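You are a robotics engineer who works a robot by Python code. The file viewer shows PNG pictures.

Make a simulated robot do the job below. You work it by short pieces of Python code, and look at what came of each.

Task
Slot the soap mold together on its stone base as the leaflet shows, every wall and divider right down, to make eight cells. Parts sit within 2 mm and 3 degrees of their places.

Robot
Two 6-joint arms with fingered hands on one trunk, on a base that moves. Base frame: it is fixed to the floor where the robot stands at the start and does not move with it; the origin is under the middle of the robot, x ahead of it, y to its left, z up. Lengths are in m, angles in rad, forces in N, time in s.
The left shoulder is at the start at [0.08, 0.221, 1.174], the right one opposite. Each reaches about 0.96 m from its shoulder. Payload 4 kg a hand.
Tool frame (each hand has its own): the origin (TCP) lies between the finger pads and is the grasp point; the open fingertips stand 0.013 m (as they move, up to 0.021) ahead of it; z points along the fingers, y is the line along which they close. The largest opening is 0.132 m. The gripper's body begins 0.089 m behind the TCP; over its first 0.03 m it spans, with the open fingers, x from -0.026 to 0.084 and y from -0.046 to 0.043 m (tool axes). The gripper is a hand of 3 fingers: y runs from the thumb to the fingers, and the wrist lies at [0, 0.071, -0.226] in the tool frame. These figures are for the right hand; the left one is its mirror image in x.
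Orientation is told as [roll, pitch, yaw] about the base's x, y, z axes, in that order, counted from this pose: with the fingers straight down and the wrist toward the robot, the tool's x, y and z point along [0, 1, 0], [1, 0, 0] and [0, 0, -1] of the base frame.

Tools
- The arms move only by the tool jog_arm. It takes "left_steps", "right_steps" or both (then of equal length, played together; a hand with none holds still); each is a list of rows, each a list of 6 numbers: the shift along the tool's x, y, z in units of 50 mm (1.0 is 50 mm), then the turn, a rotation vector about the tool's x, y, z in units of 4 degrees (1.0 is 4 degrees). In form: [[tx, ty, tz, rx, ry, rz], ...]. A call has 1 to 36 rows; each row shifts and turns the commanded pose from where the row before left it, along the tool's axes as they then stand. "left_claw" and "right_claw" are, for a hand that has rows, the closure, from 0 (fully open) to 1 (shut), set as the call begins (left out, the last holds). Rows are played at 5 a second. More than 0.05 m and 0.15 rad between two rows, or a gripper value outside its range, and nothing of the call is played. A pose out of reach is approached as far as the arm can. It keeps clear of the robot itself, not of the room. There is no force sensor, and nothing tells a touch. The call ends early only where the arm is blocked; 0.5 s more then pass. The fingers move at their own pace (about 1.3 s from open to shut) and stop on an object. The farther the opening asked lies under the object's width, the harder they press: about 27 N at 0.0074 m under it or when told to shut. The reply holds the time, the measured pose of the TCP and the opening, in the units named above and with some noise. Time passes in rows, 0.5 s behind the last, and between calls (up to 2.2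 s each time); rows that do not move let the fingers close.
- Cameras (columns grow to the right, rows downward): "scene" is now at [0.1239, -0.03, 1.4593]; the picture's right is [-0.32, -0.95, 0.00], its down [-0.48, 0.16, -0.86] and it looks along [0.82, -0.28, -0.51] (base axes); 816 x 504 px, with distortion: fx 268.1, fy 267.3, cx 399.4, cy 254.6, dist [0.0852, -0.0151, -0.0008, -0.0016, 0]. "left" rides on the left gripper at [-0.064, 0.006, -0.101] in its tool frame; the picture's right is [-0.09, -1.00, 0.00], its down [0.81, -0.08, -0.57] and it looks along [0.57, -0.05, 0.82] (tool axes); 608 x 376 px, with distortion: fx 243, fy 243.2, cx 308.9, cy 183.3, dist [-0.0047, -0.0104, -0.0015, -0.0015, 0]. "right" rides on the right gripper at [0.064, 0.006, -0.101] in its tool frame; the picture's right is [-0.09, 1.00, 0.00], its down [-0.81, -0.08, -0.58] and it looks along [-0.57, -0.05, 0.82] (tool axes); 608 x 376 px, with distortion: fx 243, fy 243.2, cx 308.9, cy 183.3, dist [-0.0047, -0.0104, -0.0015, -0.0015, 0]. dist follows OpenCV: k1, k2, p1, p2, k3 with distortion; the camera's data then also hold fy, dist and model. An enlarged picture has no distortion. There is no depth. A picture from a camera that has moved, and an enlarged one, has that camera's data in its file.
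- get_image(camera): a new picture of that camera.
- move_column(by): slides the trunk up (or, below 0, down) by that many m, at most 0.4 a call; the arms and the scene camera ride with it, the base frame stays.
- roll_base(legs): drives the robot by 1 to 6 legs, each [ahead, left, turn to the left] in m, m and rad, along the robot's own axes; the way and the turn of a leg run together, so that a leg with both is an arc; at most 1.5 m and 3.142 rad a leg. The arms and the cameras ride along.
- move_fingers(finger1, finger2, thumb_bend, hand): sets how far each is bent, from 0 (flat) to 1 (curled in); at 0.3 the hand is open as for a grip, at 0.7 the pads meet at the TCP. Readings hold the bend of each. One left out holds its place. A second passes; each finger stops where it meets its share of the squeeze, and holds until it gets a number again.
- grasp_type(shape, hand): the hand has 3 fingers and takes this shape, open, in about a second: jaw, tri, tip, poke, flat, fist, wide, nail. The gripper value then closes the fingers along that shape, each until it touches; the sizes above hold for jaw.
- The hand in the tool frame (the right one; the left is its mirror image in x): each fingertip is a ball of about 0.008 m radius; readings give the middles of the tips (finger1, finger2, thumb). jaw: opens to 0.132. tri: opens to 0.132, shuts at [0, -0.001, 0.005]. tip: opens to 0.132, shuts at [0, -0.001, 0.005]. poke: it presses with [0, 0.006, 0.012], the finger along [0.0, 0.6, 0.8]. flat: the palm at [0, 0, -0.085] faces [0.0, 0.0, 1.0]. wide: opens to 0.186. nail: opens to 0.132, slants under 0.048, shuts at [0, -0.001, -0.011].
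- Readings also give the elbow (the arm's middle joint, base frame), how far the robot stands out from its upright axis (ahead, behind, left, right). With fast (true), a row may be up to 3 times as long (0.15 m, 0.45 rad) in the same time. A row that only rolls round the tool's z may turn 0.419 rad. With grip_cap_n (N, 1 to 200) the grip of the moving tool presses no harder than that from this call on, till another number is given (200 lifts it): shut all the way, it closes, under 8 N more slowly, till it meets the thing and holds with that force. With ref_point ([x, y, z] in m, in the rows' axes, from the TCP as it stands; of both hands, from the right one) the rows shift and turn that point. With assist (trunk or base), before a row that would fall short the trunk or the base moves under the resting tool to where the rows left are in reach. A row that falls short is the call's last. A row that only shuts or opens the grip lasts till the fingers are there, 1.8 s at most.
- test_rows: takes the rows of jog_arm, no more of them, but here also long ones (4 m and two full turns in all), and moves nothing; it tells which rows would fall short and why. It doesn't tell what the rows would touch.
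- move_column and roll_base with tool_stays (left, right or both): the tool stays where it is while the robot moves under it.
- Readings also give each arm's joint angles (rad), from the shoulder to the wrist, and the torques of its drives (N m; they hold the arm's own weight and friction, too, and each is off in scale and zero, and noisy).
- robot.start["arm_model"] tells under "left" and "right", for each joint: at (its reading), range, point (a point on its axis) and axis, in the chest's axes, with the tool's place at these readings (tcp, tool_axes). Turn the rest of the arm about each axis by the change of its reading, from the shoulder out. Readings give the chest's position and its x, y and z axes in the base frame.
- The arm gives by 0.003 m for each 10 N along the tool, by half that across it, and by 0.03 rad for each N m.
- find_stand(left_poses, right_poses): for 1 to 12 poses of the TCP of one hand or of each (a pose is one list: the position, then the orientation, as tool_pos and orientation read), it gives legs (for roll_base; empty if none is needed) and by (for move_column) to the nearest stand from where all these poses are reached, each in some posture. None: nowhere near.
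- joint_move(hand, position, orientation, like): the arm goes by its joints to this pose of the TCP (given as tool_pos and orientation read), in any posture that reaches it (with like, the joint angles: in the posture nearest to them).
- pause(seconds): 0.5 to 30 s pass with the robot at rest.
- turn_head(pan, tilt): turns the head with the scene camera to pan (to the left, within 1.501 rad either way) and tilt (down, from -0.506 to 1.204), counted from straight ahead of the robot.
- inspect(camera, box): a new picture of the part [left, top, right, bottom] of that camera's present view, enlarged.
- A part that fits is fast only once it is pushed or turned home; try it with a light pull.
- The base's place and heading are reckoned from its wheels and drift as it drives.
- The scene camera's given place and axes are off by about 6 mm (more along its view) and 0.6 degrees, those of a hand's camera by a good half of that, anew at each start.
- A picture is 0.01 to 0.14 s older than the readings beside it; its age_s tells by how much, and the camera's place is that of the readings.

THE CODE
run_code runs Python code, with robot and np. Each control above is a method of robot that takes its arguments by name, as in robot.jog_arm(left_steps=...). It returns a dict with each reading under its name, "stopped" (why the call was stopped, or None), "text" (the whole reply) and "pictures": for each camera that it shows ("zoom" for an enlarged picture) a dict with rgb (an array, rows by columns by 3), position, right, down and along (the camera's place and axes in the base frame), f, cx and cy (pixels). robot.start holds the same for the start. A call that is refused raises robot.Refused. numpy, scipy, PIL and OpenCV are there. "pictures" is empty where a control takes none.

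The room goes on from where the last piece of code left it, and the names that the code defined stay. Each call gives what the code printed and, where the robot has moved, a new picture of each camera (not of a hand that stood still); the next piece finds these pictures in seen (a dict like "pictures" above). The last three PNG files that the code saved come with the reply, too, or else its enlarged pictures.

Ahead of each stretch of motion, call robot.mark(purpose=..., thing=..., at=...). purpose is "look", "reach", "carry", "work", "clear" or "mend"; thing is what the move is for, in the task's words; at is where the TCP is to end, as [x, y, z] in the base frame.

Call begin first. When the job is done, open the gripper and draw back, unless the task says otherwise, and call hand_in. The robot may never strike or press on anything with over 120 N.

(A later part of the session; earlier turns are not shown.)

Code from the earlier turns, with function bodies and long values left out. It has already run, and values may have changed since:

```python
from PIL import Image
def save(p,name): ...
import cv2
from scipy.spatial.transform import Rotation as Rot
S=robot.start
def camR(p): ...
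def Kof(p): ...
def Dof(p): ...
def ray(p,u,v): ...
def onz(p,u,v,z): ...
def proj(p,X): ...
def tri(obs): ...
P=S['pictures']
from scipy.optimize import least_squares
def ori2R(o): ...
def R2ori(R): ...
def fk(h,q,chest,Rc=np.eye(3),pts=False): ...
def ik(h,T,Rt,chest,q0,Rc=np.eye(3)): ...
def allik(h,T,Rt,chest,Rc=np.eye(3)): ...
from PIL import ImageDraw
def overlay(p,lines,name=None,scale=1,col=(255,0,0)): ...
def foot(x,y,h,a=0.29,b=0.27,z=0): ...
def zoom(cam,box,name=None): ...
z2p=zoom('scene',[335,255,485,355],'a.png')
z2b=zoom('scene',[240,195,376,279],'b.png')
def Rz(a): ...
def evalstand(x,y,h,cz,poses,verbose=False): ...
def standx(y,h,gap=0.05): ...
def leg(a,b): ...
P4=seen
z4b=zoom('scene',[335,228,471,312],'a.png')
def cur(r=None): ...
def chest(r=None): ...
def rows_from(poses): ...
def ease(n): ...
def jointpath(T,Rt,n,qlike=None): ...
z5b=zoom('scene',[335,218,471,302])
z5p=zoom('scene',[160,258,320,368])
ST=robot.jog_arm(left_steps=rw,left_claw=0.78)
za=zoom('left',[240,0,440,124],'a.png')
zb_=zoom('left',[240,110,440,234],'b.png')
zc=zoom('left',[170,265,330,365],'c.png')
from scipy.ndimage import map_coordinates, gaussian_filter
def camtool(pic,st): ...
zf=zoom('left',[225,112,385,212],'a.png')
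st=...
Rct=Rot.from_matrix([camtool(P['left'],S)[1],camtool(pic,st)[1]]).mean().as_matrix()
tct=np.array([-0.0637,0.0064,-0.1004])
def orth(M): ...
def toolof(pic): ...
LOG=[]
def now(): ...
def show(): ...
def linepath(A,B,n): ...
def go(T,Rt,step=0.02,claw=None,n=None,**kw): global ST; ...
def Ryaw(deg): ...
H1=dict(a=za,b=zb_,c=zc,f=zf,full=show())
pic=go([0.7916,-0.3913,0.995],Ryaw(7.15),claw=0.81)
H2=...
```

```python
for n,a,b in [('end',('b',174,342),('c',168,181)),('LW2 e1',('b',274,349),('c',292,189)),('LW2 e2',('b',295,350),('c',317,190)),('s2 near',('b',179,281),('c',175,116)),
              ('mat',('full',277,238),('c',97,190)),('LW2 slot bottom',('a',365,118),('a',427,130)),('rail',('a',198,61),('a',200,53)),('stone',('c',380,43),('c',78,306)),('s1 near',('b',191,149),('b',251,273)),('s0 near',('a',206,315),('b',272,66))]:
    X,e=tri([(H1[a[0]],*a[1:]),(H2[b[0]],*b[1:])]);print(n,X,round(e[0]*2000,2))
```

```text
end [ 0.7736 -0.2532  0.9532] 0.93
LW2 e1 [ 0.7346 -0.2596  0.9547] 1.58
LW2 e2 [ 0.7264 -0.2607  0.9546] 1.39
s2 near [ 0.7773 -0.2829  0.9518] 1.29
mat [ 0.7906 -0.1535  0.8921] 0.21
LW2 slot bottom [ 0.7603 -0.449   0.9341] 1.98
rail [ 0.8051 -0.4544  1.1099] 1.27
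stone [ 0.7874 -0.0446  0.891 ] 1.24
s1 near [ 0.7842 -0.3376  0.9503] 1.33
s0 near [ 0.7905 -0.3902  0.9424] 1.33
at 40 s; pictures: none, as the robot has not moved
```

```python
def rect(pics,O,U,V,ur,vr,ppm=4,grid=10):
    # orthographic resample on plane O+u*U+v*V ; u,v in mm
    us=np.arange(ur[0],ur[1],1/ppm);vs=np.arange(vr[1],vr[0],-1/ppm)
    uu,vv=np.meshgrid(us,vs);X=np.array(O)+(uu[...,None]*np.array(U)+vv[...,None]*np.array(V))/1000
    out=np.zeros(uu.shape+(3,),np.uint8)
    for p_ in (pics if isinstance(pics,list) else [pics]):
        c=(X-np.array(p_['position']))@camR(p_)
        if p_.get('dist') is not None: uv=proj(p_,X.reshape(-1,3)).reshape(uu.shape+(2,))
        else: uv=np.stack([p_['f']*c[...,0]/c[...,2]+p_['cx'],p_['f']*c[...,1]/c[...,2]+p_['cy']],-1)
        h,w=p_['rgb'].shape[:2];ok=(c[...,2]>0)&(uv[...,0]>=0)&(uv[...,0]<=w-1)&(uv[...,1]>=0)&(uv[...,1]<=h-1)
        im=cv2.remap(p_['rgb'].astype(np.uint8),uv[...,0].astype(np.float32),uv[...,1].astype(np.float32),cv2.INTER_CUBIC)
        out[ok]=im[ok]
    im=Image.fromarray(out);d=ImageDraw.Draw(im)
    if grid:
        for u in range(int(np.ceil(ur[0]/grid))*grid,int(ur[1])+1,grid):
            x=(u-ur[0])*ppm;d.line([(x,0),(x,7)],fill=(255,255,0));d.text((x+2,7),str(u),fill=(255,255,0))
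        for v in range(int(np.ceil(vr[0]/grid))*grid,int(vr[1])+1,grid):
            y=(vr[1]-v)*ppm;d.line([(0,y),(7,y)],fill=(255,255,0));d.text((9,y-5),str(v),fill=(255,255,0))
    return im
def vstack(ims,name):
    W=max(i.width for i in ims);o=Image.new('RGB',(W,sum(i.height for i in ims)));y=0
    for i in ims:o.paste(i,(0,y));y+=i.height
    o.save(name)
def hstack(ims,name):
    H=max(i.height for i in ims);o=Image.new('RGB',(sum(i.width for i in ims),H));x=0
    for i in ims:o.paste(i,(x,0));x+=i.width
    o.save(name)
ims=[]
for k,(a,b) in {'LW2':[(248,73),(605,113)],'LD':[(225,165),(603,211)],'E2':[(245,336),(535,375)],'D3':[(232,395),(531,435)]}.items():
    A=onz(z2p,*a,0.953);B=onz(z2p,*b,0.953);U=(B-A)/np.linalg.norm(B-A);print(k,np.linalg.norm(A-B))
    ims.append(rect(z2p,(A+B)/2,U,[0,0,1],(-145,145),(-68,8),ppm=4))
vstack(ims,'a.png')
H2['d']=zoom('left',[400,0,600,124],'b.png');H2['e']=zoom('left',[400,100,600,224],'c.png')
```

```text
LW2 0.2657529716001607
LD 0.2664048700154083
E2 0.18680099483794488
D3 0.1867723071090566
at 40 s; pictures: a.png, b.png, c.png
```

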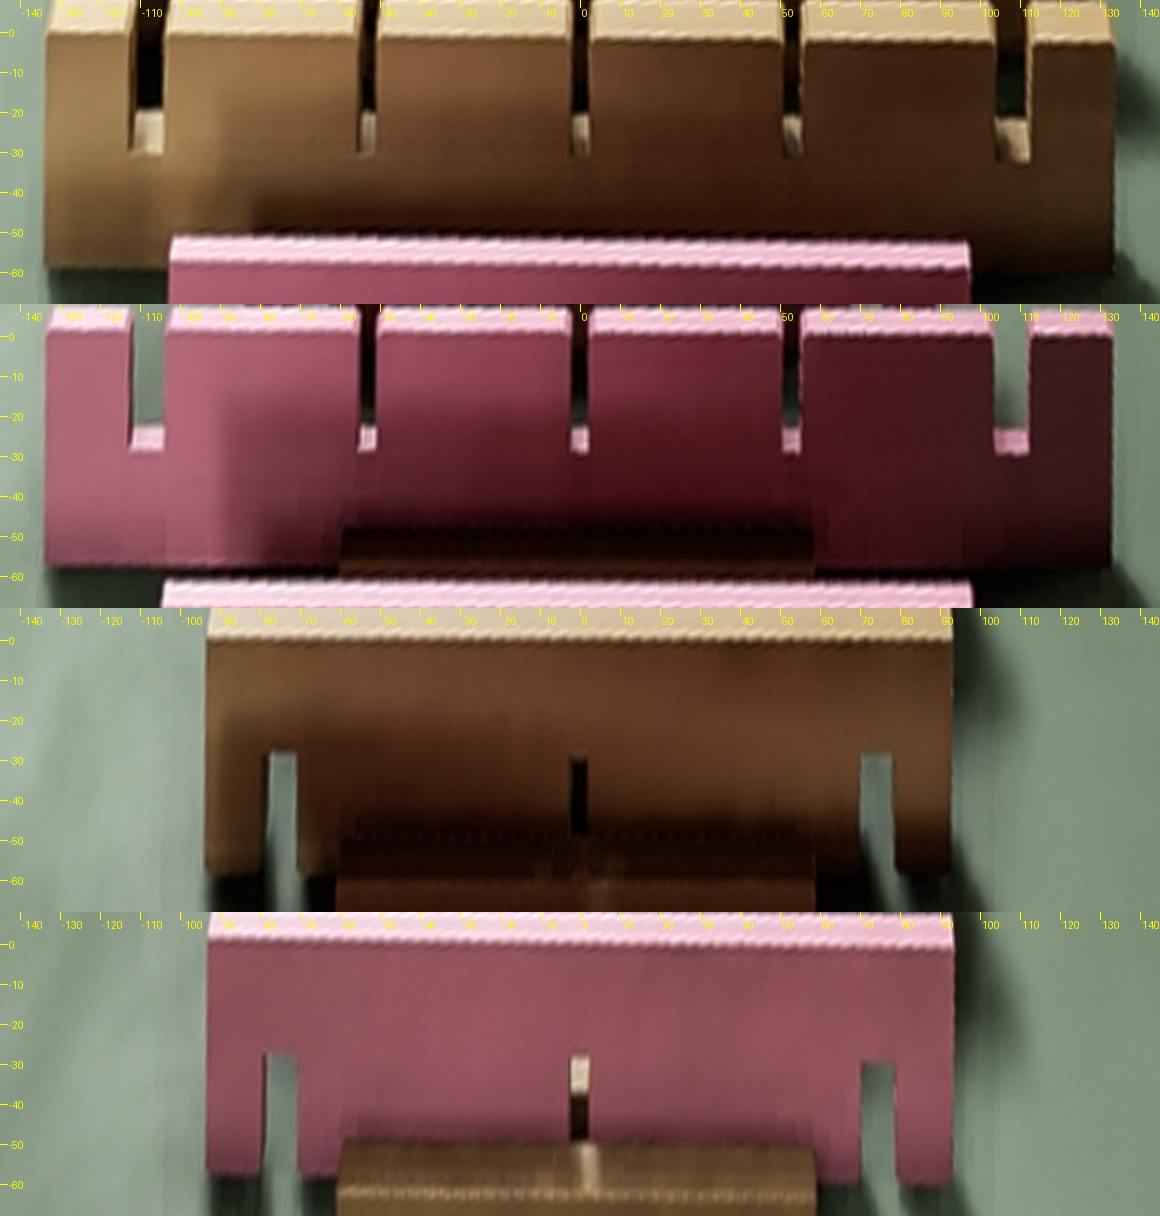

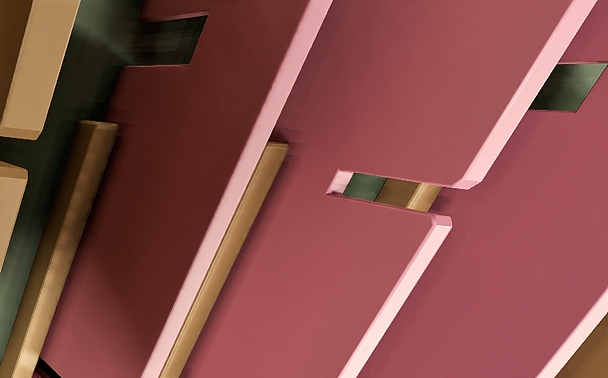

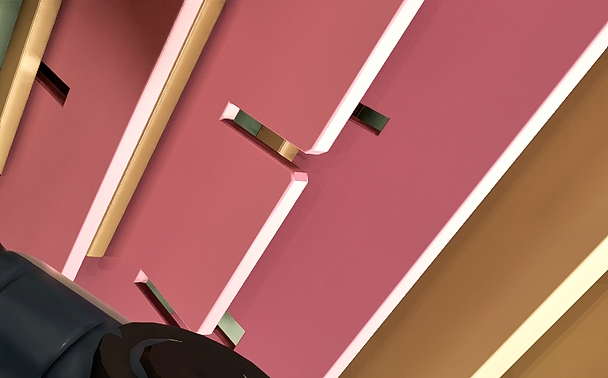

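```python
src=r'''
from matplotlib.path import Path as MPath
'''
def inpoly(pts,poly):
    x,y=pts[:,0],pts[:,1];ins=np.zeros(len(pts),bool);n=len(poly)
    for i in range(n):
        x1,y1=poly[i];x2,y2=poly[(i+1)%n]
        if y1==y2: continue
        ins^=((y1>y)!=(y2>y))&(x<(x2-x1)*(y-y1)/(y2-y1)+x1)
    return ins
DIM=dict(L=266.,Hh=59.,p=53.,pe=108.,tw=8.,td=4.,cl=0.6,ch=1.5,sd=30.,Lc=186.,q=74.5,
         Ri=134.,Rw=8.,Rh=16.,Rl=93.,Bi=118.,Bh=14.,Bo=92.,bc=1.5,bcl=0.6,Sl=148.,Sw=99.,St=10.)
def slotprof(half,slots,H,sd,ch,up):
    pts=[(-half,-H),(-half,0)] 
    for c,w in slots:
        pts+=[(c-w/2-ch,0),(c-w/2,-ch),(c-w/2,-sd),(c+w/2,-sd),(c+w/2,-ch),(c+w/2+ch,0)]
    pts+=[(half,0),(half,-H)]
    pts=np.array(pts)
    if not up: pts[:,1]=-H-pts[:,1]
    return pts
def prisms(kind,D):
    # each: (profile pts (a,z), axis of a (0=x,1=y), lo, hi) in mm ; part frame: x lateral(thickness), y along, z up, origin top centre
    W=D['tw']+D['cl'];N=D['td']+D['cl']
    if kind in('LW','LD'):
        t=D['tw'] if kind=='LW' else D['td']
        return [(slotprof(D['L']/2,[(-D['pe'],W),(-D['p'],N),(0,N),(D['p'],N),(D['pe'],W)],D['Hh'],D['sd'],D['ch'],True),1,-t/2,t/2)]
    if kind in('E','D'):
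        t=D['tw'] if kind=='E' else D['td']
        return [(slotprof(D['Lc']/2,[(-D['q'],W),(0,N),(D['q'],W)],D['Hh'],D['sd'],D['ch'],False),1,-t/2,t/2)]
    if kind=='B':  # origin: stone top centre, y long axis
        out=[(np.array([(-D['Sw'],-D['St']),(-D['Sw'],0),(D['Sw'],0),(D['Sw'],-D['St'])]),0,-D['Sl'],D['Sl'])]
        W=D['tw']+D['bcl'];N=D['td']+D['bcl'];h=D['Bh'];c=D['bc'];q=D['q']
        for s in(-1,1):
            lo,hi=sorted((s*D['Ri'],s*(D['Ri']+D['Rw'])))
            out.append((np.array([(-D['Rl'],0),(-D['Rl'],D['Rh']),(D['Rl'],D['Rh']),(D['Rl'],0)]),0,lo,hi))
            lo,hi=sorted((s*D['Bi'],s*D['Ri']))
            for m in(-1,1):
                a,b=N/2,q-W/2
                out.append((np.array([(a,0),(a,h-c),(a+c,h),(b-c,h),(b,h-c),(b,0)])*[m,1],0,lo,hi))
                a,b=q+W/2,D['Bo']
                out.append((np.array([(a,0),(a,h-c),(a+c,h),(b,h),(b,0)])*[m,1],0,lo,hi))
        return out
def lift(pr,ax,w):
    o=np.zeros((len(pr),3));o[:,ax]=pr[:,0];o[:,1-ax]=w;o[:,2]=pr[:,1];return o/1000
def edges(kind,D):
    E=[]
    for pr,ax,lo,hi in prisms(kind,D):
        a=lift(pr,ax,lo);b=lift(pr,ax,hi)
        E+=[np.stack([a,np.roll(a,-1,0)],1),np.stack([b,np.roll(b,-1,0)],1),np.stack([a,b],1)]
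    return np.concatenate(E)
def blocked(kind,D,o,X):
    # o camera, X points (body frame, m): is the segment o->X cut by the body?
    o=o*1000;d=X*1000-o;Ln=np.linalg.norm(d,axis=1);hit=np.zeros(len(X),bool);tm=1-0.25/Ln
    with np.errstate(all='ignore'):
      for pr,ax,lo,hi in prisms(kind,D):
        for w in(lo,hi):
            t=(w-o[1-ax])/d[:,1-ax];m=(t>0)&(t<tm)
            if m.any(): hit[m]|=inpoly(np.stack([o[ax]+t[m]*d[m,ax],o[2]+t[m]*d[m,2]],1),pr)
        for i in range(len(pr)):
            a=pr[i];e=pr[(i+1)%len(pr)]-a;den=d[:,ax]*e[1]-d[:,2]*e[0]
            t=((a[0]-o[ax])*e[1]-(a[1]-o[2])*e[0])/den;s=((a[0]-o[ax])*d[:,2]-(a[1]-o[2])*d[:,ax])/den
            w=o[1-ax]+t*d[:,1-ax];hit|=(t>0)&(t<tm)&(s>=0)&(s<=1)&(w>=lo)&(w<=hi)
    return hit
def pin(p_,c): return np.stack([p_['f']*c[...,0]/c[...,2]+p_['cx'],p_['f']*c[...,1]/c[...,2]+p_['cy']],-1)
def samples(bodies,D,step=1.5):
    # bodies: {name:(kind,R,t)} poses in CAMERA frame. returns visible samples
    out=[]
    for n,(k,R,t) in bodies.items():
        E=edges(k,D);ln=np.linalg.norm(E[:,1]-E[:,0],axis=1)*1000;ei=[];ss=[]
        for i,l in enumerate(ln):
            m=int(np.clip(l/step,2,40)) if l>3 else 1
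            mg=min(0.5,0.9/l);ss+=list(np.linspace(mg,1-mg,m) if m>1 else [0.5]);ei+=[i]*m
        ei=np.array(ei);ss=np.array(ss);X=E[ei,0]+(E[ei,1]-E[ei,0])*ss[:,None];c=X@R.T+t;dr=(E[ei,1]-E[ei,0])@R.T
        ok=c[:,2]>0.03
        for n2,(k2,R2,t2) in bodies.items():
            ok[ok]&=~blocked(k2,D,-R2.T@t2,(c[ok]-t2)@R2)
        out.append((n,ei[ok],c[ok],dr[ok]/np.linalg.norm(dr[ok],axis=1)[:,None],ln[ei[ok]]))
    return out
def masked(view,c):
    m=np.zeros(len(c),bool)
    if view.get('mask'):
        uv=cv2.projectPoints(c,np.zeros(3),np.zeros(3),Kof(view['full']),Dof(view['full']))[0][:,0]
        for pl in view['mask']: m|=inpoly(uv,np.array(pl,float))
    return m
def detect(view,bodies,D,w,use=None,thr=5,step=1.5,minlen=3):
    sm=samples(bodies,D,step);meas=[]
    for p_ in view['zooms']:
        if '_g' not in p_: p_['_g']=gaussian_filter(p_['rgb'].astype(np.float32),(0.7,0.7,0))
        g=p_['_g'];h,wd=g.shape[:2]
        for n,ei,c,dr,ln in sm:
            if use is not None and n not in use or len(c)==0: continue
            uv=pin(p_,c);tg=pin(p_,c+dr*1e-4)-uv;tg/=np.linalg.norm(tg,axis=1)[:,None]+1e-12;nr=np.stack([-tg[:,1],tg[:,0]],1)
            ok=(uv[:,0]>w+3)&(uv[:,0]<wd-w-4)&(uv[:,1]>w+3)&(uv[:,1]<h-w-4)&~masked(view,c)&(ln>=minlen)
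            if not ok.any(): continue
            uv,tg,nr,e2=uv[ok],tg[ok],nr[ok],ei[ok];ks=np.arange(-w-1,w+1.01,0.5)
            pr=0
            for a in(-1.5,0,1.5):
                Q=uv[:,None]+ks[None,:,None]*nr[:,None]+a*tg[:,None]
                pr=pr+np.stack([map_coordinates(g[...,j],[Q[...,1],Q[...,0]],order=1) for j in range(3)],-1)/3
            G_=np.linalg.norm(pr[:,2:]-pr[:,:-2],axis=2);kk=ks[1:-1]
            pk=np.zeros_like(G_,bool);pk[:,1:-1]=(G_[:,1:-1]>=G_[:,:-2])&(G_[:,1:-1]>G_[:,2:])
            sc=np.where(pk&(G_>thr),np.sqrt(G_)*np.exp(-0.5*(kk/(0.7*w))**2),0);j=sc.argmax(1);ii=np.arange(len(j));good=sc[ii,j]>0
            j=np.clip(j,1,len(kk)-2);a,b,c_=G_[ii,j-1],G_[ii,j],G_[ii,j+1];off=kk[j]+0.25*(a-c_)/np.minimum(a-2*b+c_,-1e-6)
            Q=(uv+off[:,None]*nr)[good];ry=np.c_[(Q[:,0]-p_['cx'])/p_['f'],(Q[:,1]-p_['cy'])/p_['f'],np.ones(len(Q))];ry/=np.linalg.norm(ry,axis=1)[:,None]
            meas.append((n,e2[good],ry,np.minimum(1,np.sqrt(b[good]/25))*min(p_['f'],900)))
    out={}
    for n in set(m[0] for m in meas): out[n]=[np.concatenate([m[i] for m in meas if m[0]==n]) for i in(1,2,3)]
    return out
def eres(E,R,t,m):
    A=E[:,0]@R.T+t;B=E[:,1]@R.T+t;n=np.cross(A,B);n/=np.linalg.norm(n,axis=1)[:,None]+1e-15
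    return (n[m[0]]*m[1]).sum(1)*m[2]
def draw(view,bodies,D,which=None,scale=1):
    sm=samples(bodies,D,0.8);ims=[]
    for i,p_ in enumerate(view['zooms']):
        if which is not None and i not in which: continue
        im=Image.fromarray(p_['rgb'].astype(np.uint8))
        if scale!=1: im=im.resize((int(im.width*scale),int(im.height*scale)),Image.LANCZOS)
        d=ImageDraw.Draw(im)
        for n,ei,c,dr,ln in sm:
            if len(c)==0: continue
            for u,v in (pin(p_,c[~masked(view,c)])+0.5)*scale-0.5:
                if 0<=u<im.width and 0<=v<im.height: d.point((round(u),round(v)),fill=(0,255,0) if n!='B' else (255,0,0))
        ims.append(im)
    return ims
def grid(ims,name,cols=2):
    w=max(i.width for i in ims);h=max(i.height for i in ims);o=Image.new('RGB',(w*min(cols,len(ims)),h*((len(ims)+cols-1)//cols)))
    for k,i in enumerate(ims): o.paste(i,(w*(k%cols),h*(k//cols)))
    o.save(name)
def incam(cR,cp,kind,R,t): return (kind,cR.T@R,cR.T@(t-cp))
MOPEN=[[(45,376),(105,168),(198,122),(275,116),(291,135),(287,197),(217,247),(209,376)],[(330,160),(352,144),(402,170),(505,212),(535,376),(408,376),(408,252),(333,187)]]
V1=dict(full=H1['full'],zooms=[H1[k] for k in 'abdec'],mask=MOPEN);V2=dict(full=H2['full'],zooms=[H2[k] for k in 'abcde'],mask=MOPEN)
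yw=np.radians(7.15);order=['LW1','LW2','D1','LD','D2','E1','E2','D3'];KIND={k:k[:-1] if k!='LD' else 'LD' for k in order}
W0={k:(KIND[k],Rz(yw),np.array([0.7913,-0.3905,0.953])-Rz(yw)@np.array([0.0421*i,0,0])) for i,k in enumerate(order)}
bod={k:incam(orth(camR(V2['full'])),V2['full']['position'],*v) for k,v in W0.items()}
grid(draw(V2,bod,DIM,[0,2,3,4]),'a.png')
```

```text
at 40 s; pictures: a.png
```

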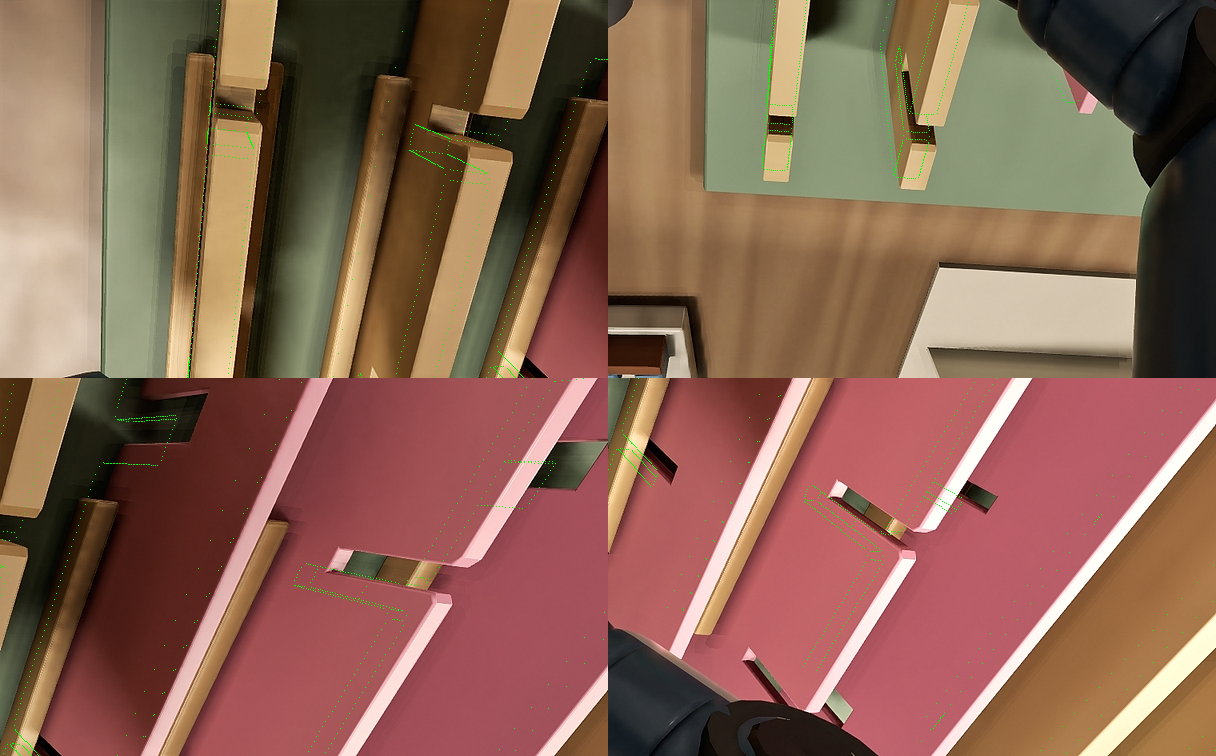

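```python
def nray(p_,u,v):
    o,d=ray(p_,u,v);c=camR(p_).T@d;return c[:2]/c[2]
def pnp(pts,R,t):
    X=np.array([a for a,b in pts])/1000;U=np.array([nray(*b) for a,b in pts])
    def f(x):
        c=X@(Rot.from_rotvec(x[:3]).as_matrix()@R).T+t+x[3:];return ((c[:,:2]/c[:,2:]-U)*730).ravel()
    s=least_squares(f,np.zeros(6));return Rot.from_rotvec(s.x[:3]).as_matrix()@R,t+s.x[3:],s.fun.reshape(-1,2)
s_=42.1
p2_=[((4,133,0),(H2['c'],155,181)),((-4,133,0),(H2['c'],181,181)),((-s_+4,133,0),(H2['c'],292,189)),((-s_-4,133,0),(H2['c'],317,190)),
((-s_+4,-56.8,0),(H2['a'],483,105)),((-s_-4,-56.8,0),(H2['a'],528,108)),((-s_+4,-49.2,0),(H2['a'],466,158)),((-s_-4,-49.2,0),(H2['a'],512,162)),
((-s_+4,-55.3,-30),(H2['a'],433,103)),((-s_+4,-50.7,-30),(H2['a'],427,130)),
((-3*s_+2,-55.3,-30),(H2['d'],338,170)),((-3*s_+2,-50.7,-30),(H2['d'],325,193)),((-3*s_+2,-49.2,0),(H2['d'],437,225)),((-3*s_+2,-2.3,-30),(H2['e'],228,101)),((-3*s_+2,3.8,0),(H2['e'],293,180))]
p1_=[((4,133,0),(H1['b'],164,342)),((-4,133,0),(H1['b'],184,342)),((-s_+4,133,0),(H1['b'],274,349)),((-s_-4,133,0),(H1['b'],295,350)),
((-s_+4,-49.2,0),(H1['a'],384,134)),((-s_-4,-49.2,0),(H1['a'],414,137)),((-s_+4,-55.3,-30),(H1['a'],367,99)),((-s_+4,-50.7,-30),(H1['a'],365,118)),((4,-3.8,0),(H1['a'],192,311)),((-4,-3.8,0),(H1['a'],221,312))]
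for V,pts in ((V1,p1_),(V2,p2_)):
    cR=orth(camR(V['full']));cp=V['full']['position'];_,R_,t_=incam(cR,cp,*W0['LW1'])
    R_,t_,res=pnp(pts,R_,t_);V['pnp']=(R_,t_);print(res.round(1).T);print('cam in wall',-R_.T@t_,'wall in world',cp+cR@t_,Rot.from_matrix(cR@R_).as_euler('xyz',degrees=True))
for pic,st in LOG:
    print(fk('left',st['left_joint angles'],*chest(LOG[0][1]))[0])
```

```text
[[-0.6  0.6  0.4  0.3 -1.3  1.6  0.2 -1.5  0.1  0.3]
 [-1.   0.5  0.3  0.9  1.   1.6 -1.3 -0.4 -1.9  0. ]]
cam in wall [ 0.003  -0.063   0.2011] wall in world [ 0.7921 -0.3929  0.9605] [0.1903 0.7266 7.1972]
[[ 0.1  0.2 -0.5  0.2 -2.1  1.6  0.8  1.9 -0.8 -1.   0.9  1.7 -2.8  0.9 -0.9]
 [-0.9  0.8 -0.1  0.5 -1.2  1.3 -0.7  0.5  0.2  0.3 -0.8 -0.5 -0.6  1.1  0.6]]
cam in wall [ 0.0052 -0.06    0.1373] wall in world [ 0.791  -0.3949  0.9593] [0.3318 0.3763 7.0975]
[ 0.7914 -0.3961  1.0622]
[ 0.7918 -0.3948  0.9966]
at 40 s; pictures: none, as the robot has not moved
```

```python
def Ex(v): return Rot.from_rotvec(v).as_matrix()
def solve(params,fun,priors,loss=0.7,nfev=30):
    # params: dict name->array ; fun(P)-> image residuals ; priors(P)-> whitened residuals
    keys=list(params);sz=[np.size(params[k]) for k in keys];x0=np.concatenate([np.ravel(params[k]) for k in keys]).astype(float)
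    def un(x):
        o={};i=0
        for k,n in zip(keys,sz): o[k]=x[i:i+n] if np.ndim(params[k]) else x[i];i+=n
        return o
    x=x0
    for it in range(nfev):
        r0=fun(un(x));w=WT/np.sqrt(1+(r0/loss)**2)
        F=lambda y:np.r_[fun(un(y))*w,priors(un(y))]
        f0=F(x);J=np.stack([(F(x+1e-4*np.eye(len(x))[i])-f0)/1e-4 for i in range(len(x))],1)
        Hs=J.T@J+1e-9*np.eye(len(x));dx=-np.linalg.solve(Hs,J.T@f0);x=x+dx
        if np.abs(dx).max()<0.01: break
    return un(x),un(np.sqrt(np.diag(np.linalg.inv(Hs)))),fun(un(x))
WT=0.5   # weight of an edge sample (1/px), low as errors are correlated
# all parameters in mm and mrad
names=['LW1','LW2','D1','LD','D2','E1','E2','D3']
def rackbodies(Q,D,vi):
    R,t=Q['_v'][vi];x=Q['v%d'%vi];R=Ex(x[:3]/1000)@R;t=Ex(x[:3]/1000)@t+x[3:]/1000
    return {k:(KIND[k],R@Ex([0,Q[k][3]/1000,Q[k][2]/1000]),t+R@np.array([Q[k][0],Q[k][1],0])/1000) for k in names}
Q={'v0':np.zeros(6),'v1':np.zeros(6)};Q.update({k:np.array([-42.1*i,0,0,0]) for i,k in enumerate(names)})
dk=['Hh','p','pe','tw','td','cl','ch','sd','Lc','q'];Q.update({k:DIM[k] for k in dk});Vs=[V1,V2];ext={'_v':[V1['pnp'],V2['pnp']]}
for w in (7,4,3,2):
    D=dict(DIM,**{k:Q[k] for k in dk});ms=[detect(V,rackbodies({**Q,**ext},D,i),D,w) for i,V in enumerate(Vs)]
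    def fun(Q):
        D=dict(DIM,**{k:Q[k] for k in dk});E={k:edges(k,D) for k in('LW','LD','E','D')};o=[]
        for i in range(2):
            b=rackbodies({**Q,**ext},D,i);o+=[eres(E[b[n][0]],*b[n][1:],m) for n,m in ms[i].items()]
        return np.concatenate(o)
    def pri(Q): return np.r_[Q['LW1']/0.01,np.concatenate([(Q[k]-[-42.1*i,0,0,0])/[2,1,2,5] for i,k in enumerate(names)]),[(Q[k]-DIM[k])/1.0 for k in dk]]
    Q,sg,res=solve(Q,fun,pri,nfev=6);print(w,len(res),np.median(np.abs(res)))
for k in Q: print(k,np.round(Q[k],2),np.round(sg[k],2))
D=dict(DIM,**{k:Q[k] for k in dk})
for i,V in enumerate(Vs):
    _,R_,t_=rackbodies({**Q,**ext},D,i)['LW1'];cR=orth(camR(V['full']));cp=V['full']['position']
    print('cam in wall',-R_.T@t_,'wall in world',cp+cR@t_,Rot.from_matrix(cR@R_).as_euler('xyz',degrees=True))
grid(draw(V2,rackbodies({**Q,**ext},D,1),D,[0,2,3,4]),'a.png')
```

```text
7 4874 0.26067154651360247
4 5233 0.2543946033359812
3 5218 0.2536104853888759
2 5219 0.23571805268918394
v0 [-4.02 -8.97 -4.03  1.85 -0.73 -0.8 ] [1.48 1.05 0.78 0.27 0.4  0.47]
v1 [-1.81 -3.98 -2.49  0.48 -0.09 -0.34] [1.27 0.85 0.67 0.15 0.25 0.35]
LW1 [0. 0. 0. 0.] [0.01 0.01 0.01 0.01]
LW2 [-42.17  -0.05  -1.09   1.14] [0.11 0.06 0.53 2.  ]
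D1 [-84.27  -0.29  -1.95 -11.53] [0.21 0.11 1.1  2.26]
LD [-126.37   -0.09   -0.7     1.1 ] [0.31 0.09 1.12 2.96]
D2 [-168.49   -0.07   -0.97   -0.98] [0.42 0.13 1.51 3.88]
E1 [-210.55    0.01   -0.3     0.55] [0.55 0.21 1.89 4.77]
E2 [-252.82    0.12   -0.01    0.25] [0.8  0.41 1.99 4.93]
D3 [-294.7    0.     0.     0. ] [2. 1. 2. 5.]
Hh 60.03 0.31
p 52.96 0.13
pe 107.94 0.26
tw 7.67 0.04
td 3.77 0.05
cl 0.97 0.06
ch 1.4 0.05
sd 30.57 0.25
Lc 185.61 0.52
q 74.34 0.19
cam in wall [ 0.0048 -0.0618  0.2009] wall in world [ 0.7923 -0.3931  0.9611] [0.4715 0.1978 7.0916]
cam in wall [ 0.0057 -0.0596  0.1371] wall in world [ 0.7912 -0.3949  0.9596] [0.4608 0.1189 7.0832]
at 40 s; pictures: a.png
```

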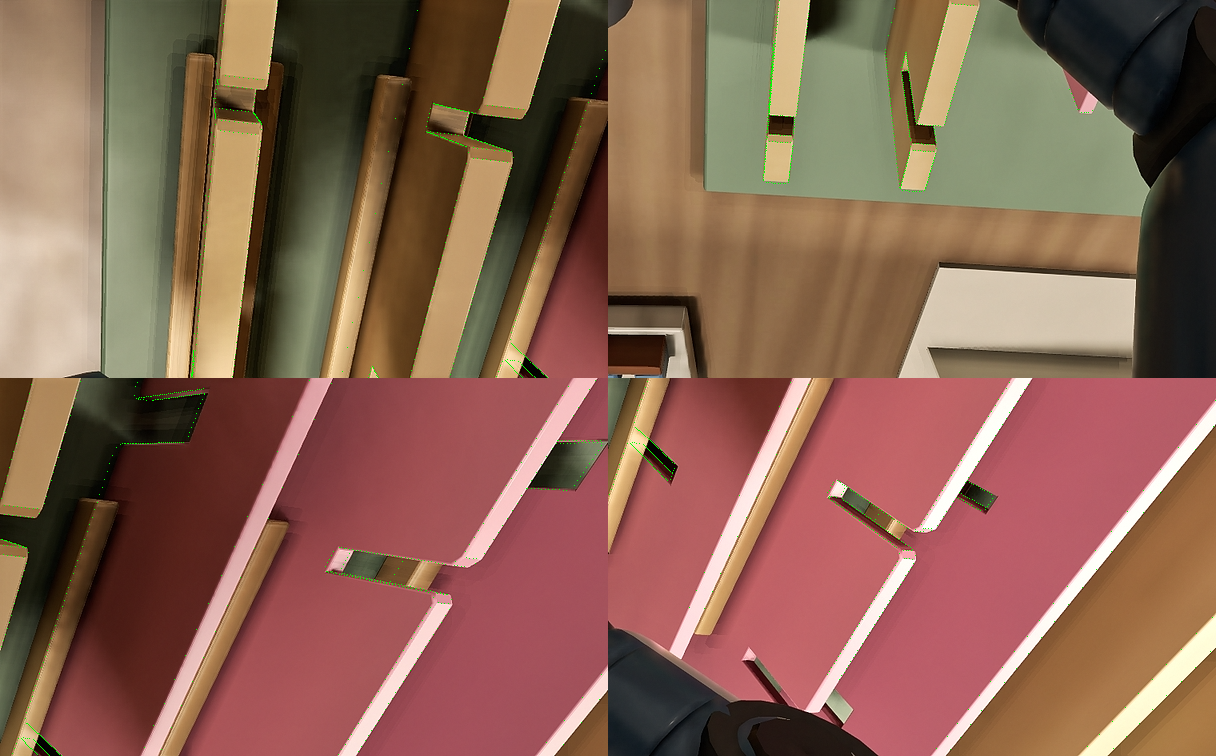

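```python
DIM.update(Hh=60.,p=53.,pe=108.,tw=7.7,td=3.75,cl=0.97,ch=1.45,sd=30.5,Lc=186.,q=74.4)
RACK={k:Q[k].copy() for k in names}
T,Rt=now();Rw=Rz(np.radians(7.09))
tgt=T+Rw@np.array([0.0008,0.002,-0.048])
robot.mark(purpose='reach',thing='first long wall',at=tgt.tolist())
pic=go(tgt,Ryaw(7.09),step=0.012)
def snap(boxes,mask=None):
    full=robot.get_image(camera='left')['pictures']['left']
    return dict(full=full,zooms=[zoom('left',b) for b in boxes],mask=mask,st=ST)
BX=[[220,0,420,124],[220,110,420,234],[220,220,420,344],[400,0,600,124],[400,100,600,224]]
V3=snap(BX,MOPEN)
ST=robot.jog_arm(left_steps=[[0]*6],left_claw=1.0);pic=show();print(ST['left_fingertips'])
V4=snap(BX)
grid([Image.fromarray(z['rgb']) for z in (V3['zooms'][1],V4['zooms'][1],V4['zooms'][0],V4['zooms'][2])],'a.png')
```

```text
t 41.6 stop None cam-tool [ 0.7909 -0.3905  0.9488] [ 0.01 -0.08  7.11] | read [0.7897, -0.3918, 0.9475] [0.   0.   7.22] gap 0.0246 q [0.721, 0.0, 0.0, 2.157, -0.232, -1.492, -2.838] tq [-0.12, 7.88, -0.45, 7.22, -0.2, 0.51, 0.06]
t 43.4 stop None cam-tool [ 0.7914 -0.3906  0.9483] [ 0.03 -0.16  7.21] | read [0.7902, -0.3919, 0.947] [0.   0.   7.33] gap 0.004 q [0.721, -0.002, 0.0, 2.157, -0.232, -1.492, -2.836] tq [0.19, 8.92, -0.4, 7.59, -0.2, 0.87, 0.01]
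[[-0.0118, 0.0093, 0.0053], [0.0122, 0.0101, 0.0053], [0.0003, -0.0083, 0.0029]]
at 43 s; pictures: scene, left, a.png
```

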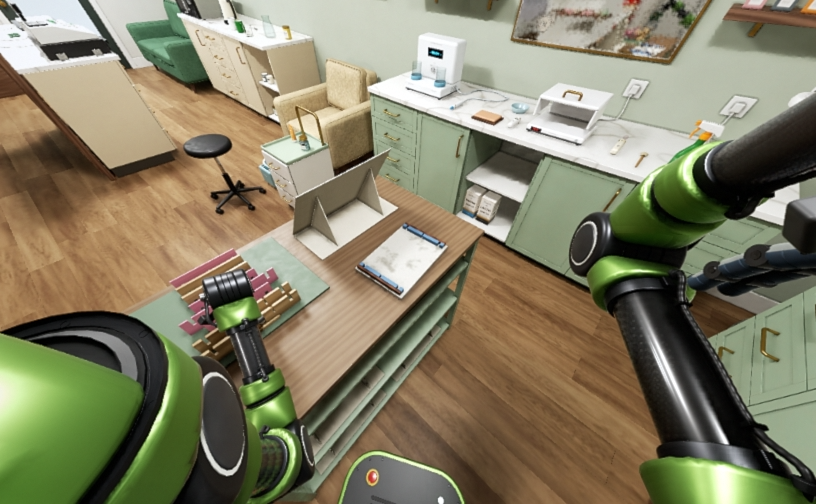

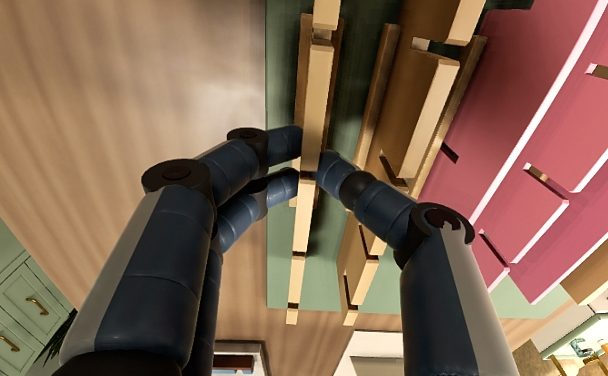

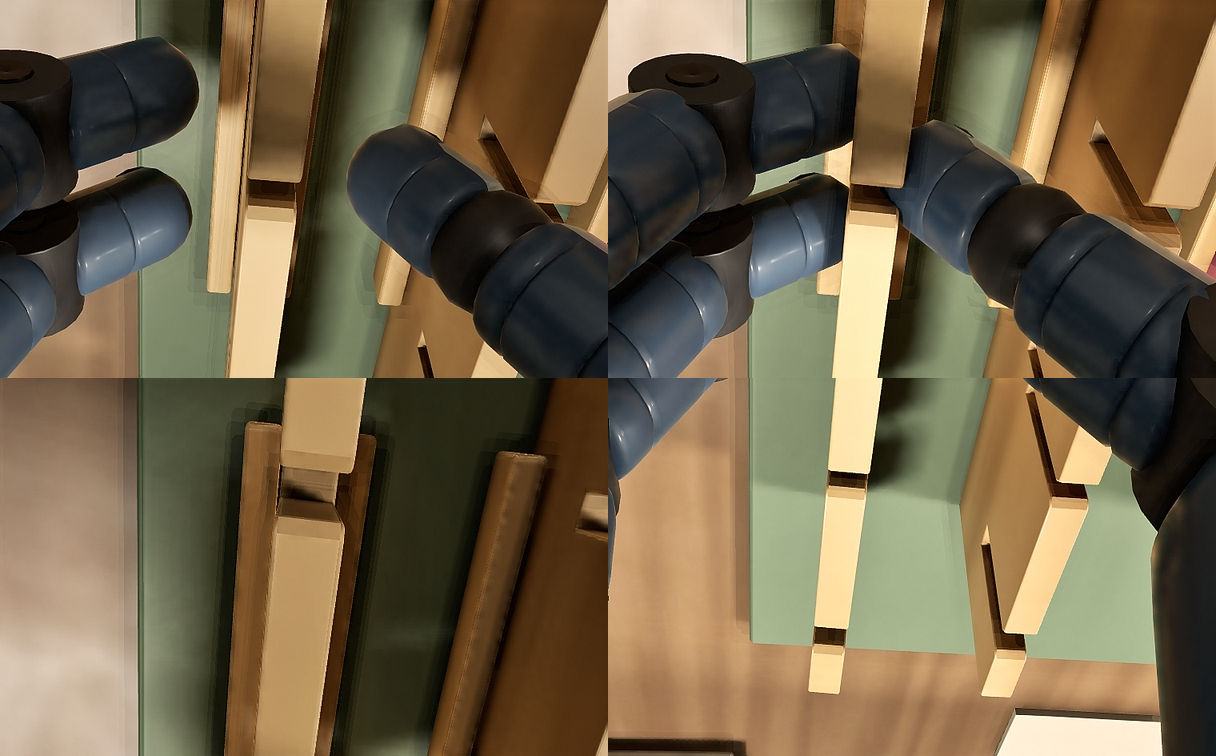

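```python
MSHUT=[[(52,376),(135,180),(145,160),(225,124),(300,122),(298,200),(226,255),(217,376)],[(320,148),(345,155),(420,200),(470,208),(505,376),(398,376),(396,255),(316,180)]]
V4['mask']=MSHUT
def rackrel(k,R,t):
    q=RACK[k];return (KIND[k],R@Ex([0,q[3]/1000,q[2]/1000]),t+R@np.array([q[0],q[1],0])/1000)
def fitgroups(view,groups,ws=(10,6,4,2.5,2),D=None,sig=None,verbose=True):
    # groups: {g:(R,t,{name:(kind,Rrel,trel)})} poses in camera frame; each group moves rigidly
    D=D or DIM;groups=dict(groups);sig=sig or {};E={k:edges(k,D) for k in('LW','LD','E','D','B')}
    Q={g:np.zeros(6) for g in groups}
    def pose(Q,g): R,t,_=groups[g];return R@Ex(Q[g][:3]/1000),t+R@Q[g][3:]/1000
    def bod(Q):
        o={}
        for g in groups:
            R,t=pose(Q,g)
            for n,(k,Rr,tr) in groups[g][2].items(): o[n]=(k,R@Rr,t+R@tr)
        return o
    for w in ws:
        ms=detect(view,bod(Q),D,w)
        def fun(Q):
            b=bod(Q);return np.concatenate([eres(E[b[n][0]],*b[n][1:],m) for n,m in ms.items()])
        Q,sg,res=solve(Q,fun,lambda Q:np.concatenate([Q[g]/np.array(sig.get(g,[30,30,30,8,8,8])) for g in groups]),nfev=6)
    if verbose: print('fit n',{n:len(m[0]) for n,m in ms.items()},'med',round(float(np.median(np.abs(res))),2),{g:sg[g].round(2) for g in sg})
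    return {g:pose(Q,g) for g in groups},bod(Q)
I3=np.eye(3);Z3=np.zeros(3)
def campose(V): return orth(camR(V['full'])),np.array(V['full']['position'])
def w2c(V,R,t): cR,cp=campose(V);return cR.T@R,cR.T@(t-cp)
def c2w(V,R,t): cR,cp=campose(V);return cR@R,cp+cR@t
def pp(R,t): return 'xyz mm %s rot deg %s'%((t*1000).round(2),Rot.from_matrix(R).as_euler('xyz',degrees=True).round(2))
def rel(A,B): return A[0].T@B[0],A[0].T@(B[1]-A[1])
def mul(A,B): return A[0]@B[0],A[1]+A[0]@B[1]
def inv(A): return A[0].T,-A[0].T@A[1]
V2['rack']=rackbodies({**Q,**ext},D,1)['LW1'][1:];V1['rack']=rackbodies({**Q,**ext},D,0)['LW1'][1:]
RW=c2w(V2,*V2['rack'])
g,b=fitgroups(V3,{'rack':(*w2c(V3,*RW),{k:rackrel(k,I3,Z3) for k in names[:5]})},ws=(16,10,6,3,2));V3['rack']=g['rack']
print('V3 world',pp(*c2w(V3,*g['rack'])),'cam in rack',inv(g['rack'])[1])
g,b=fitgroups(V4,{'rack':(*V3['rack'],{k:rackrel(k,I3,Z3) for k in names[1:5]}),'held':(*V3['rack'],{'LW1':('LW',I3,Z3)})},sig={'held':[10,20,10,3,2,1]});V4.update(g)
print('V4 world',pp(*c2w(V4,*g['rack'])),'cam in rack',inv(g['rack'])[1],'held rel rack',pp(*rel(g['rack'],g['held'])))
grid(draw(V4,b,DIM,[0,1,2,4]),'a.png')
```

```text
fit n {'D1': 133, 'D2': 0, 'LD': 131, 'LW2': 535, 'LW1': 572} med 0.3 {'rack': array([0.72, 0.75, 0.27, 0.02, 0.03, 0.06])}
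V3 world xyz mm [ 791.74 -395.14  958.99] rot deg [0.51 0.13 7.06] cam in rack [ 0.0058 -0.0583  0.0907]
fit n {'D1': 112, 'D2': 0, 'LD': 128, 'LW2': 578, 'LW1': 352} med 0.23 {'rack': array([0.93, 1.11, 0.49, 0.04, 0.05, 0.1 ]), 'held': array([1.71, 3.51, 0.47, 0.03, 0.06, 0.14])}
V4 world xyz mm [ 791.71 -395.12  958.98] rot deg [0.52 0.16 7.06] cam in rack [ 0.0063 -0.0584  0.0903] held rel rack xyz mm [1.42 0.06 0.77] rot deg [ 0.14  1.02 -0.04]
at 43 s; pictures: a.png
```

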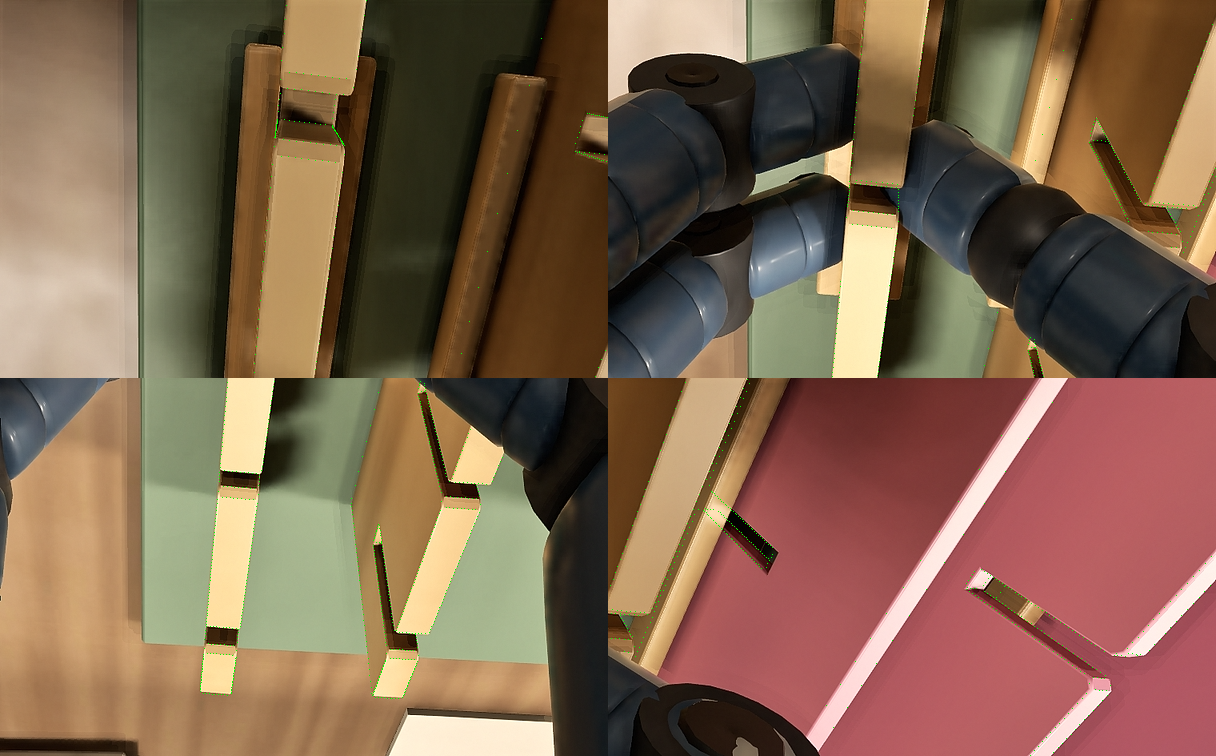

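```python
def pnp2(pts,R,t):
    return pnp(pts,R,t)
Rb=Rz(np.radians(11.8));tb=np.array([0.865,0.102,0.905])
DB=dict(DIM,Ri=134.,Rw=8.,Rh=16.,Rl=93.,Bi=119.,Bh=15.,Bo=92.,Sl=148.,Sw=99.,St=10.)
def railpts(z,uvs,D=DB):
    o=D['Ri']+D['Rw'];l=D['Rl'];h=D['Rh']
    return [(X,(z,*uv)) for X,uv in zip([(-l,o,h),(l,o,h),(l,-o,h),(-l,-o,h)],uvs) if uv]
VB=[]
for z,uvs,extra in [(z5b,[(426,26),(663,150),(388,452),(133,287)],[((99,-148,0),(395,486))]),(z4b,[(432,48),(644,170),(381,446),(159,288)],[((99,-148,0),(387,475))]),(z2b,[None,(250,143),(613,161),(560,341)],[((-99,-148,0),(566,365))])]:
    V=dict(full=z,zooms=[z]);pts=railpts(z,uvs)+[(X,(z,*uv)) for X,uv in extra]
    R_,t_,res=pnp(pts,*w2c(V,Rb,tb));V['B']=(R_,t_);VB.append(V);print(res.round(1).T,pp(*c2w(V,R_,t_)))
grid([draw(V,{'B':('B',*V['B'])},DB,scale=1.5)[0] for V in VB[:1]],'a.png',1)
```

```text
[[-0.5  0.5  1.1  0.2 -1.3]
 [ 0.2 -0.1  1.  -0.  -1. ]] xyz mm [865.65 102.48 907.  ] rot deg [-0.49  0.6  12.11]
[[-0.2  0.3  1.   0.1 -1.2]
 [ 0.1 -0.1  0.6  0.  -0.6]] xyz mm [864.7  102.57 907.81] rot deg [-0.39  0.2  12.19]
[[-0.   0.  -1.   1.1]
 [-0.1  0.1  0.4 -0.4]] xyz mm [858.64 127.31 914.11] rot deg [ 0.28  0.14 10.51]
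at 43 s; pictures: a.png
```

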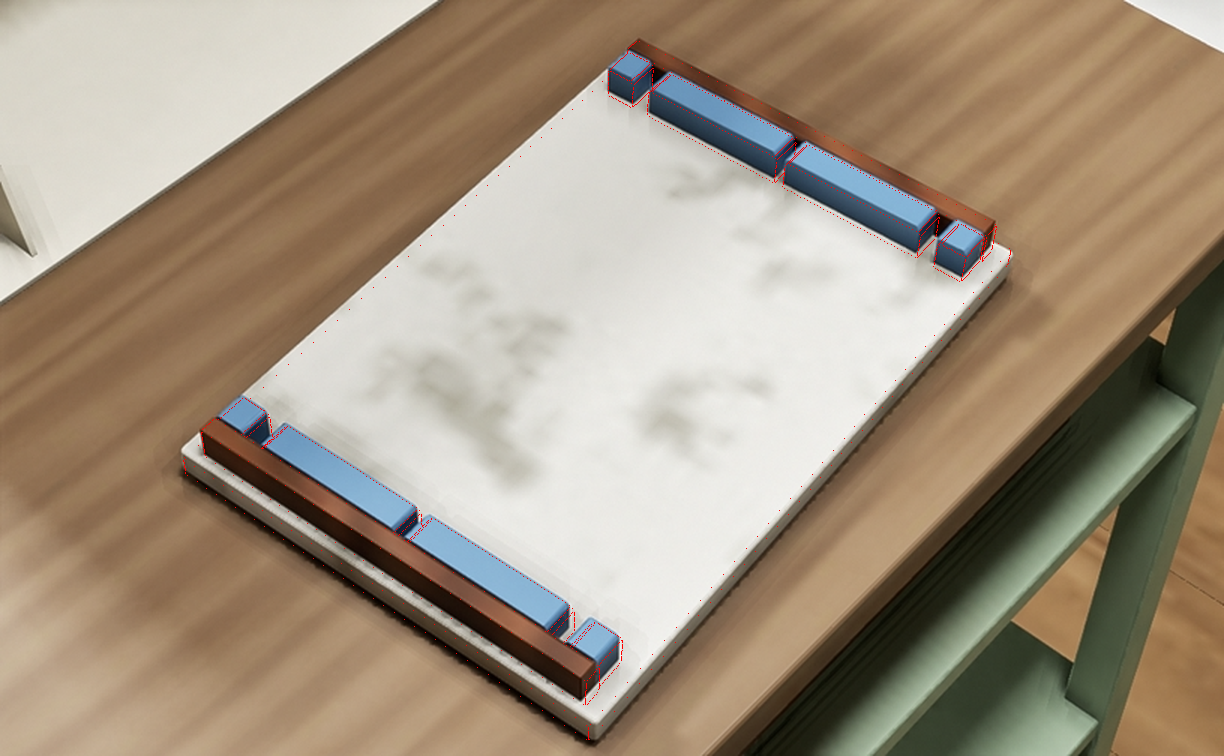

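```python
def via(points,Rend,step=0.03,hold=0.0,claw=None,rounding=0.03,**kw):
    # smooth path through corner points; the turn is spread over the way after the first 'hold' metres
    global ST
    A=now();pts=[A[0]]+[np.array(p_,float) for p_ in points];dense=[pts[0]]
    for i in range(1,len(pts)-1):
        a,b,c=pts[i-1],pts[i],pts[i+1];r1=min(rounding,0.5*np.linalg.norm(a-b));r2=min(2*rounding,0.5*np.linalg.norm(c-b))
        p0_=b+(a-b)/np.linalg.norm(a-b)*r1;p2__=b+(c-b)/np.linalg.norm(c-b)*r2
        dense+=[(1-s)**2*p0_+2*s*(1-s)*b+s*s*p2__ for s in np.linspace(0,1,12)]
    dense=np.array(dense+[pts[-1]]);sl=np.r_[0,np.cumsum(np.linalg.norm(np.diff(dense,axis=0),axis=1))]
    rv=Rot.from_matrix(A[1].T@Rend).as_rotvec();n=int(max(2,np.ceil(sl[-1]/step),np.ceil(np.linalg.norm(rv)/0.085)))
    t=np.linspace(0,1,n+1);e=(0.3*t+0.7*(3*t**2-2*t**3))*sl[-1]
    ps=[(np.array([np.interp(s,sl,dense[:,j]) for j in range(3)]),A[1]@Ex(rv*np.clip((s-hold)/(sl[-1]-hold),0,1))) for s in e]
    if claw is not None: kw['left_claw']=claw
    if kw.pop('test',False): return robot.test_rows(left_steps=rows_from(ps))['text'],ps
    ST=robot.jog_arm(left_steps=rows_from(ps),**kw);return show()
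BW=(Rz(np.radians(12.1)),np.array([0.865,0.102,0.907]))
T,Rt=now();wp=BW[1]+BW[0]@np.array([-0.0744,-0.095,0]);wp[2]=1.015
seat=BW[1]+BW[0]@np.array([-0.0744,0.006,0.05])
print(via([T+[0,0,0.06],wp,seat+[0,0,0.04],seat],Ryaw(12.1),hold=0.06,test=True)[0])
robot.mark(purpose='carry',thing='first long wall',at=seat.tolist())
pic=via([T+[0,0,0.06],wp],Ryaw(12.1),hold=0.06,step=0.025)
```

```text
every row is in reach
left fingertips at the last pose, as now bent (base frame): [[0.803, 0.082, 0.95], [0.798, 0.106, 0.95], [0.782, 0.09, 0.952]]
t 47.6 stop None cam-tool [ 0.8117 -0.0057  1.0122] [ 0.01  0.06 11.97] | read [0.812, -0.0057, 1.0129] [ 0.06  0.   12.09] gap 0.005 q [-0.023, 0.616, 0.0, 1.463, -0.653, -1.733, -2.171] tq [0.11, 19.24, -0.39, 7.68, -0.37, 0.37, 0.08]
at 48 s; pictures: scene, left
```

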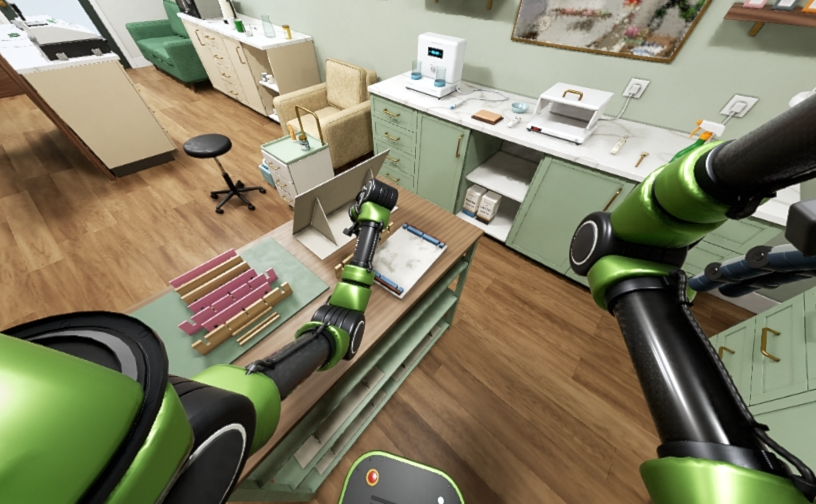

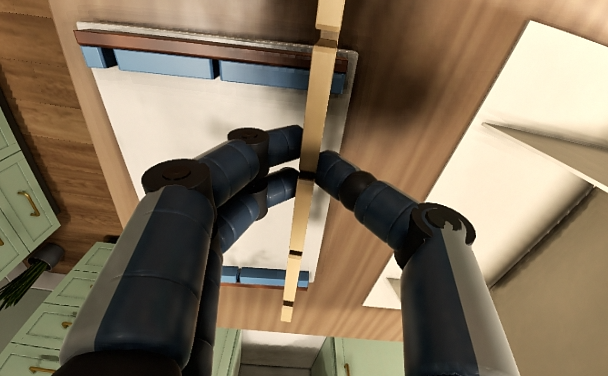

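```python
V5=snap([[60,0,220,100],[200,10,370,115],[220,0,420,124],[220,110,420,234],[210,235,340,330]],MSHUT)
V5['sc']=zoom('scene',[335,218,471,302])
grid([Image.fromarray(z['rgb']) for z in (V5['zooms'][0],V5['zooms'][1],V5['zooms'][4],V5['zooms'][3])],'a.png')
save(V5['sc'],'b.png')
```

```text
at 48 s; pictures: a.png, b.png
```

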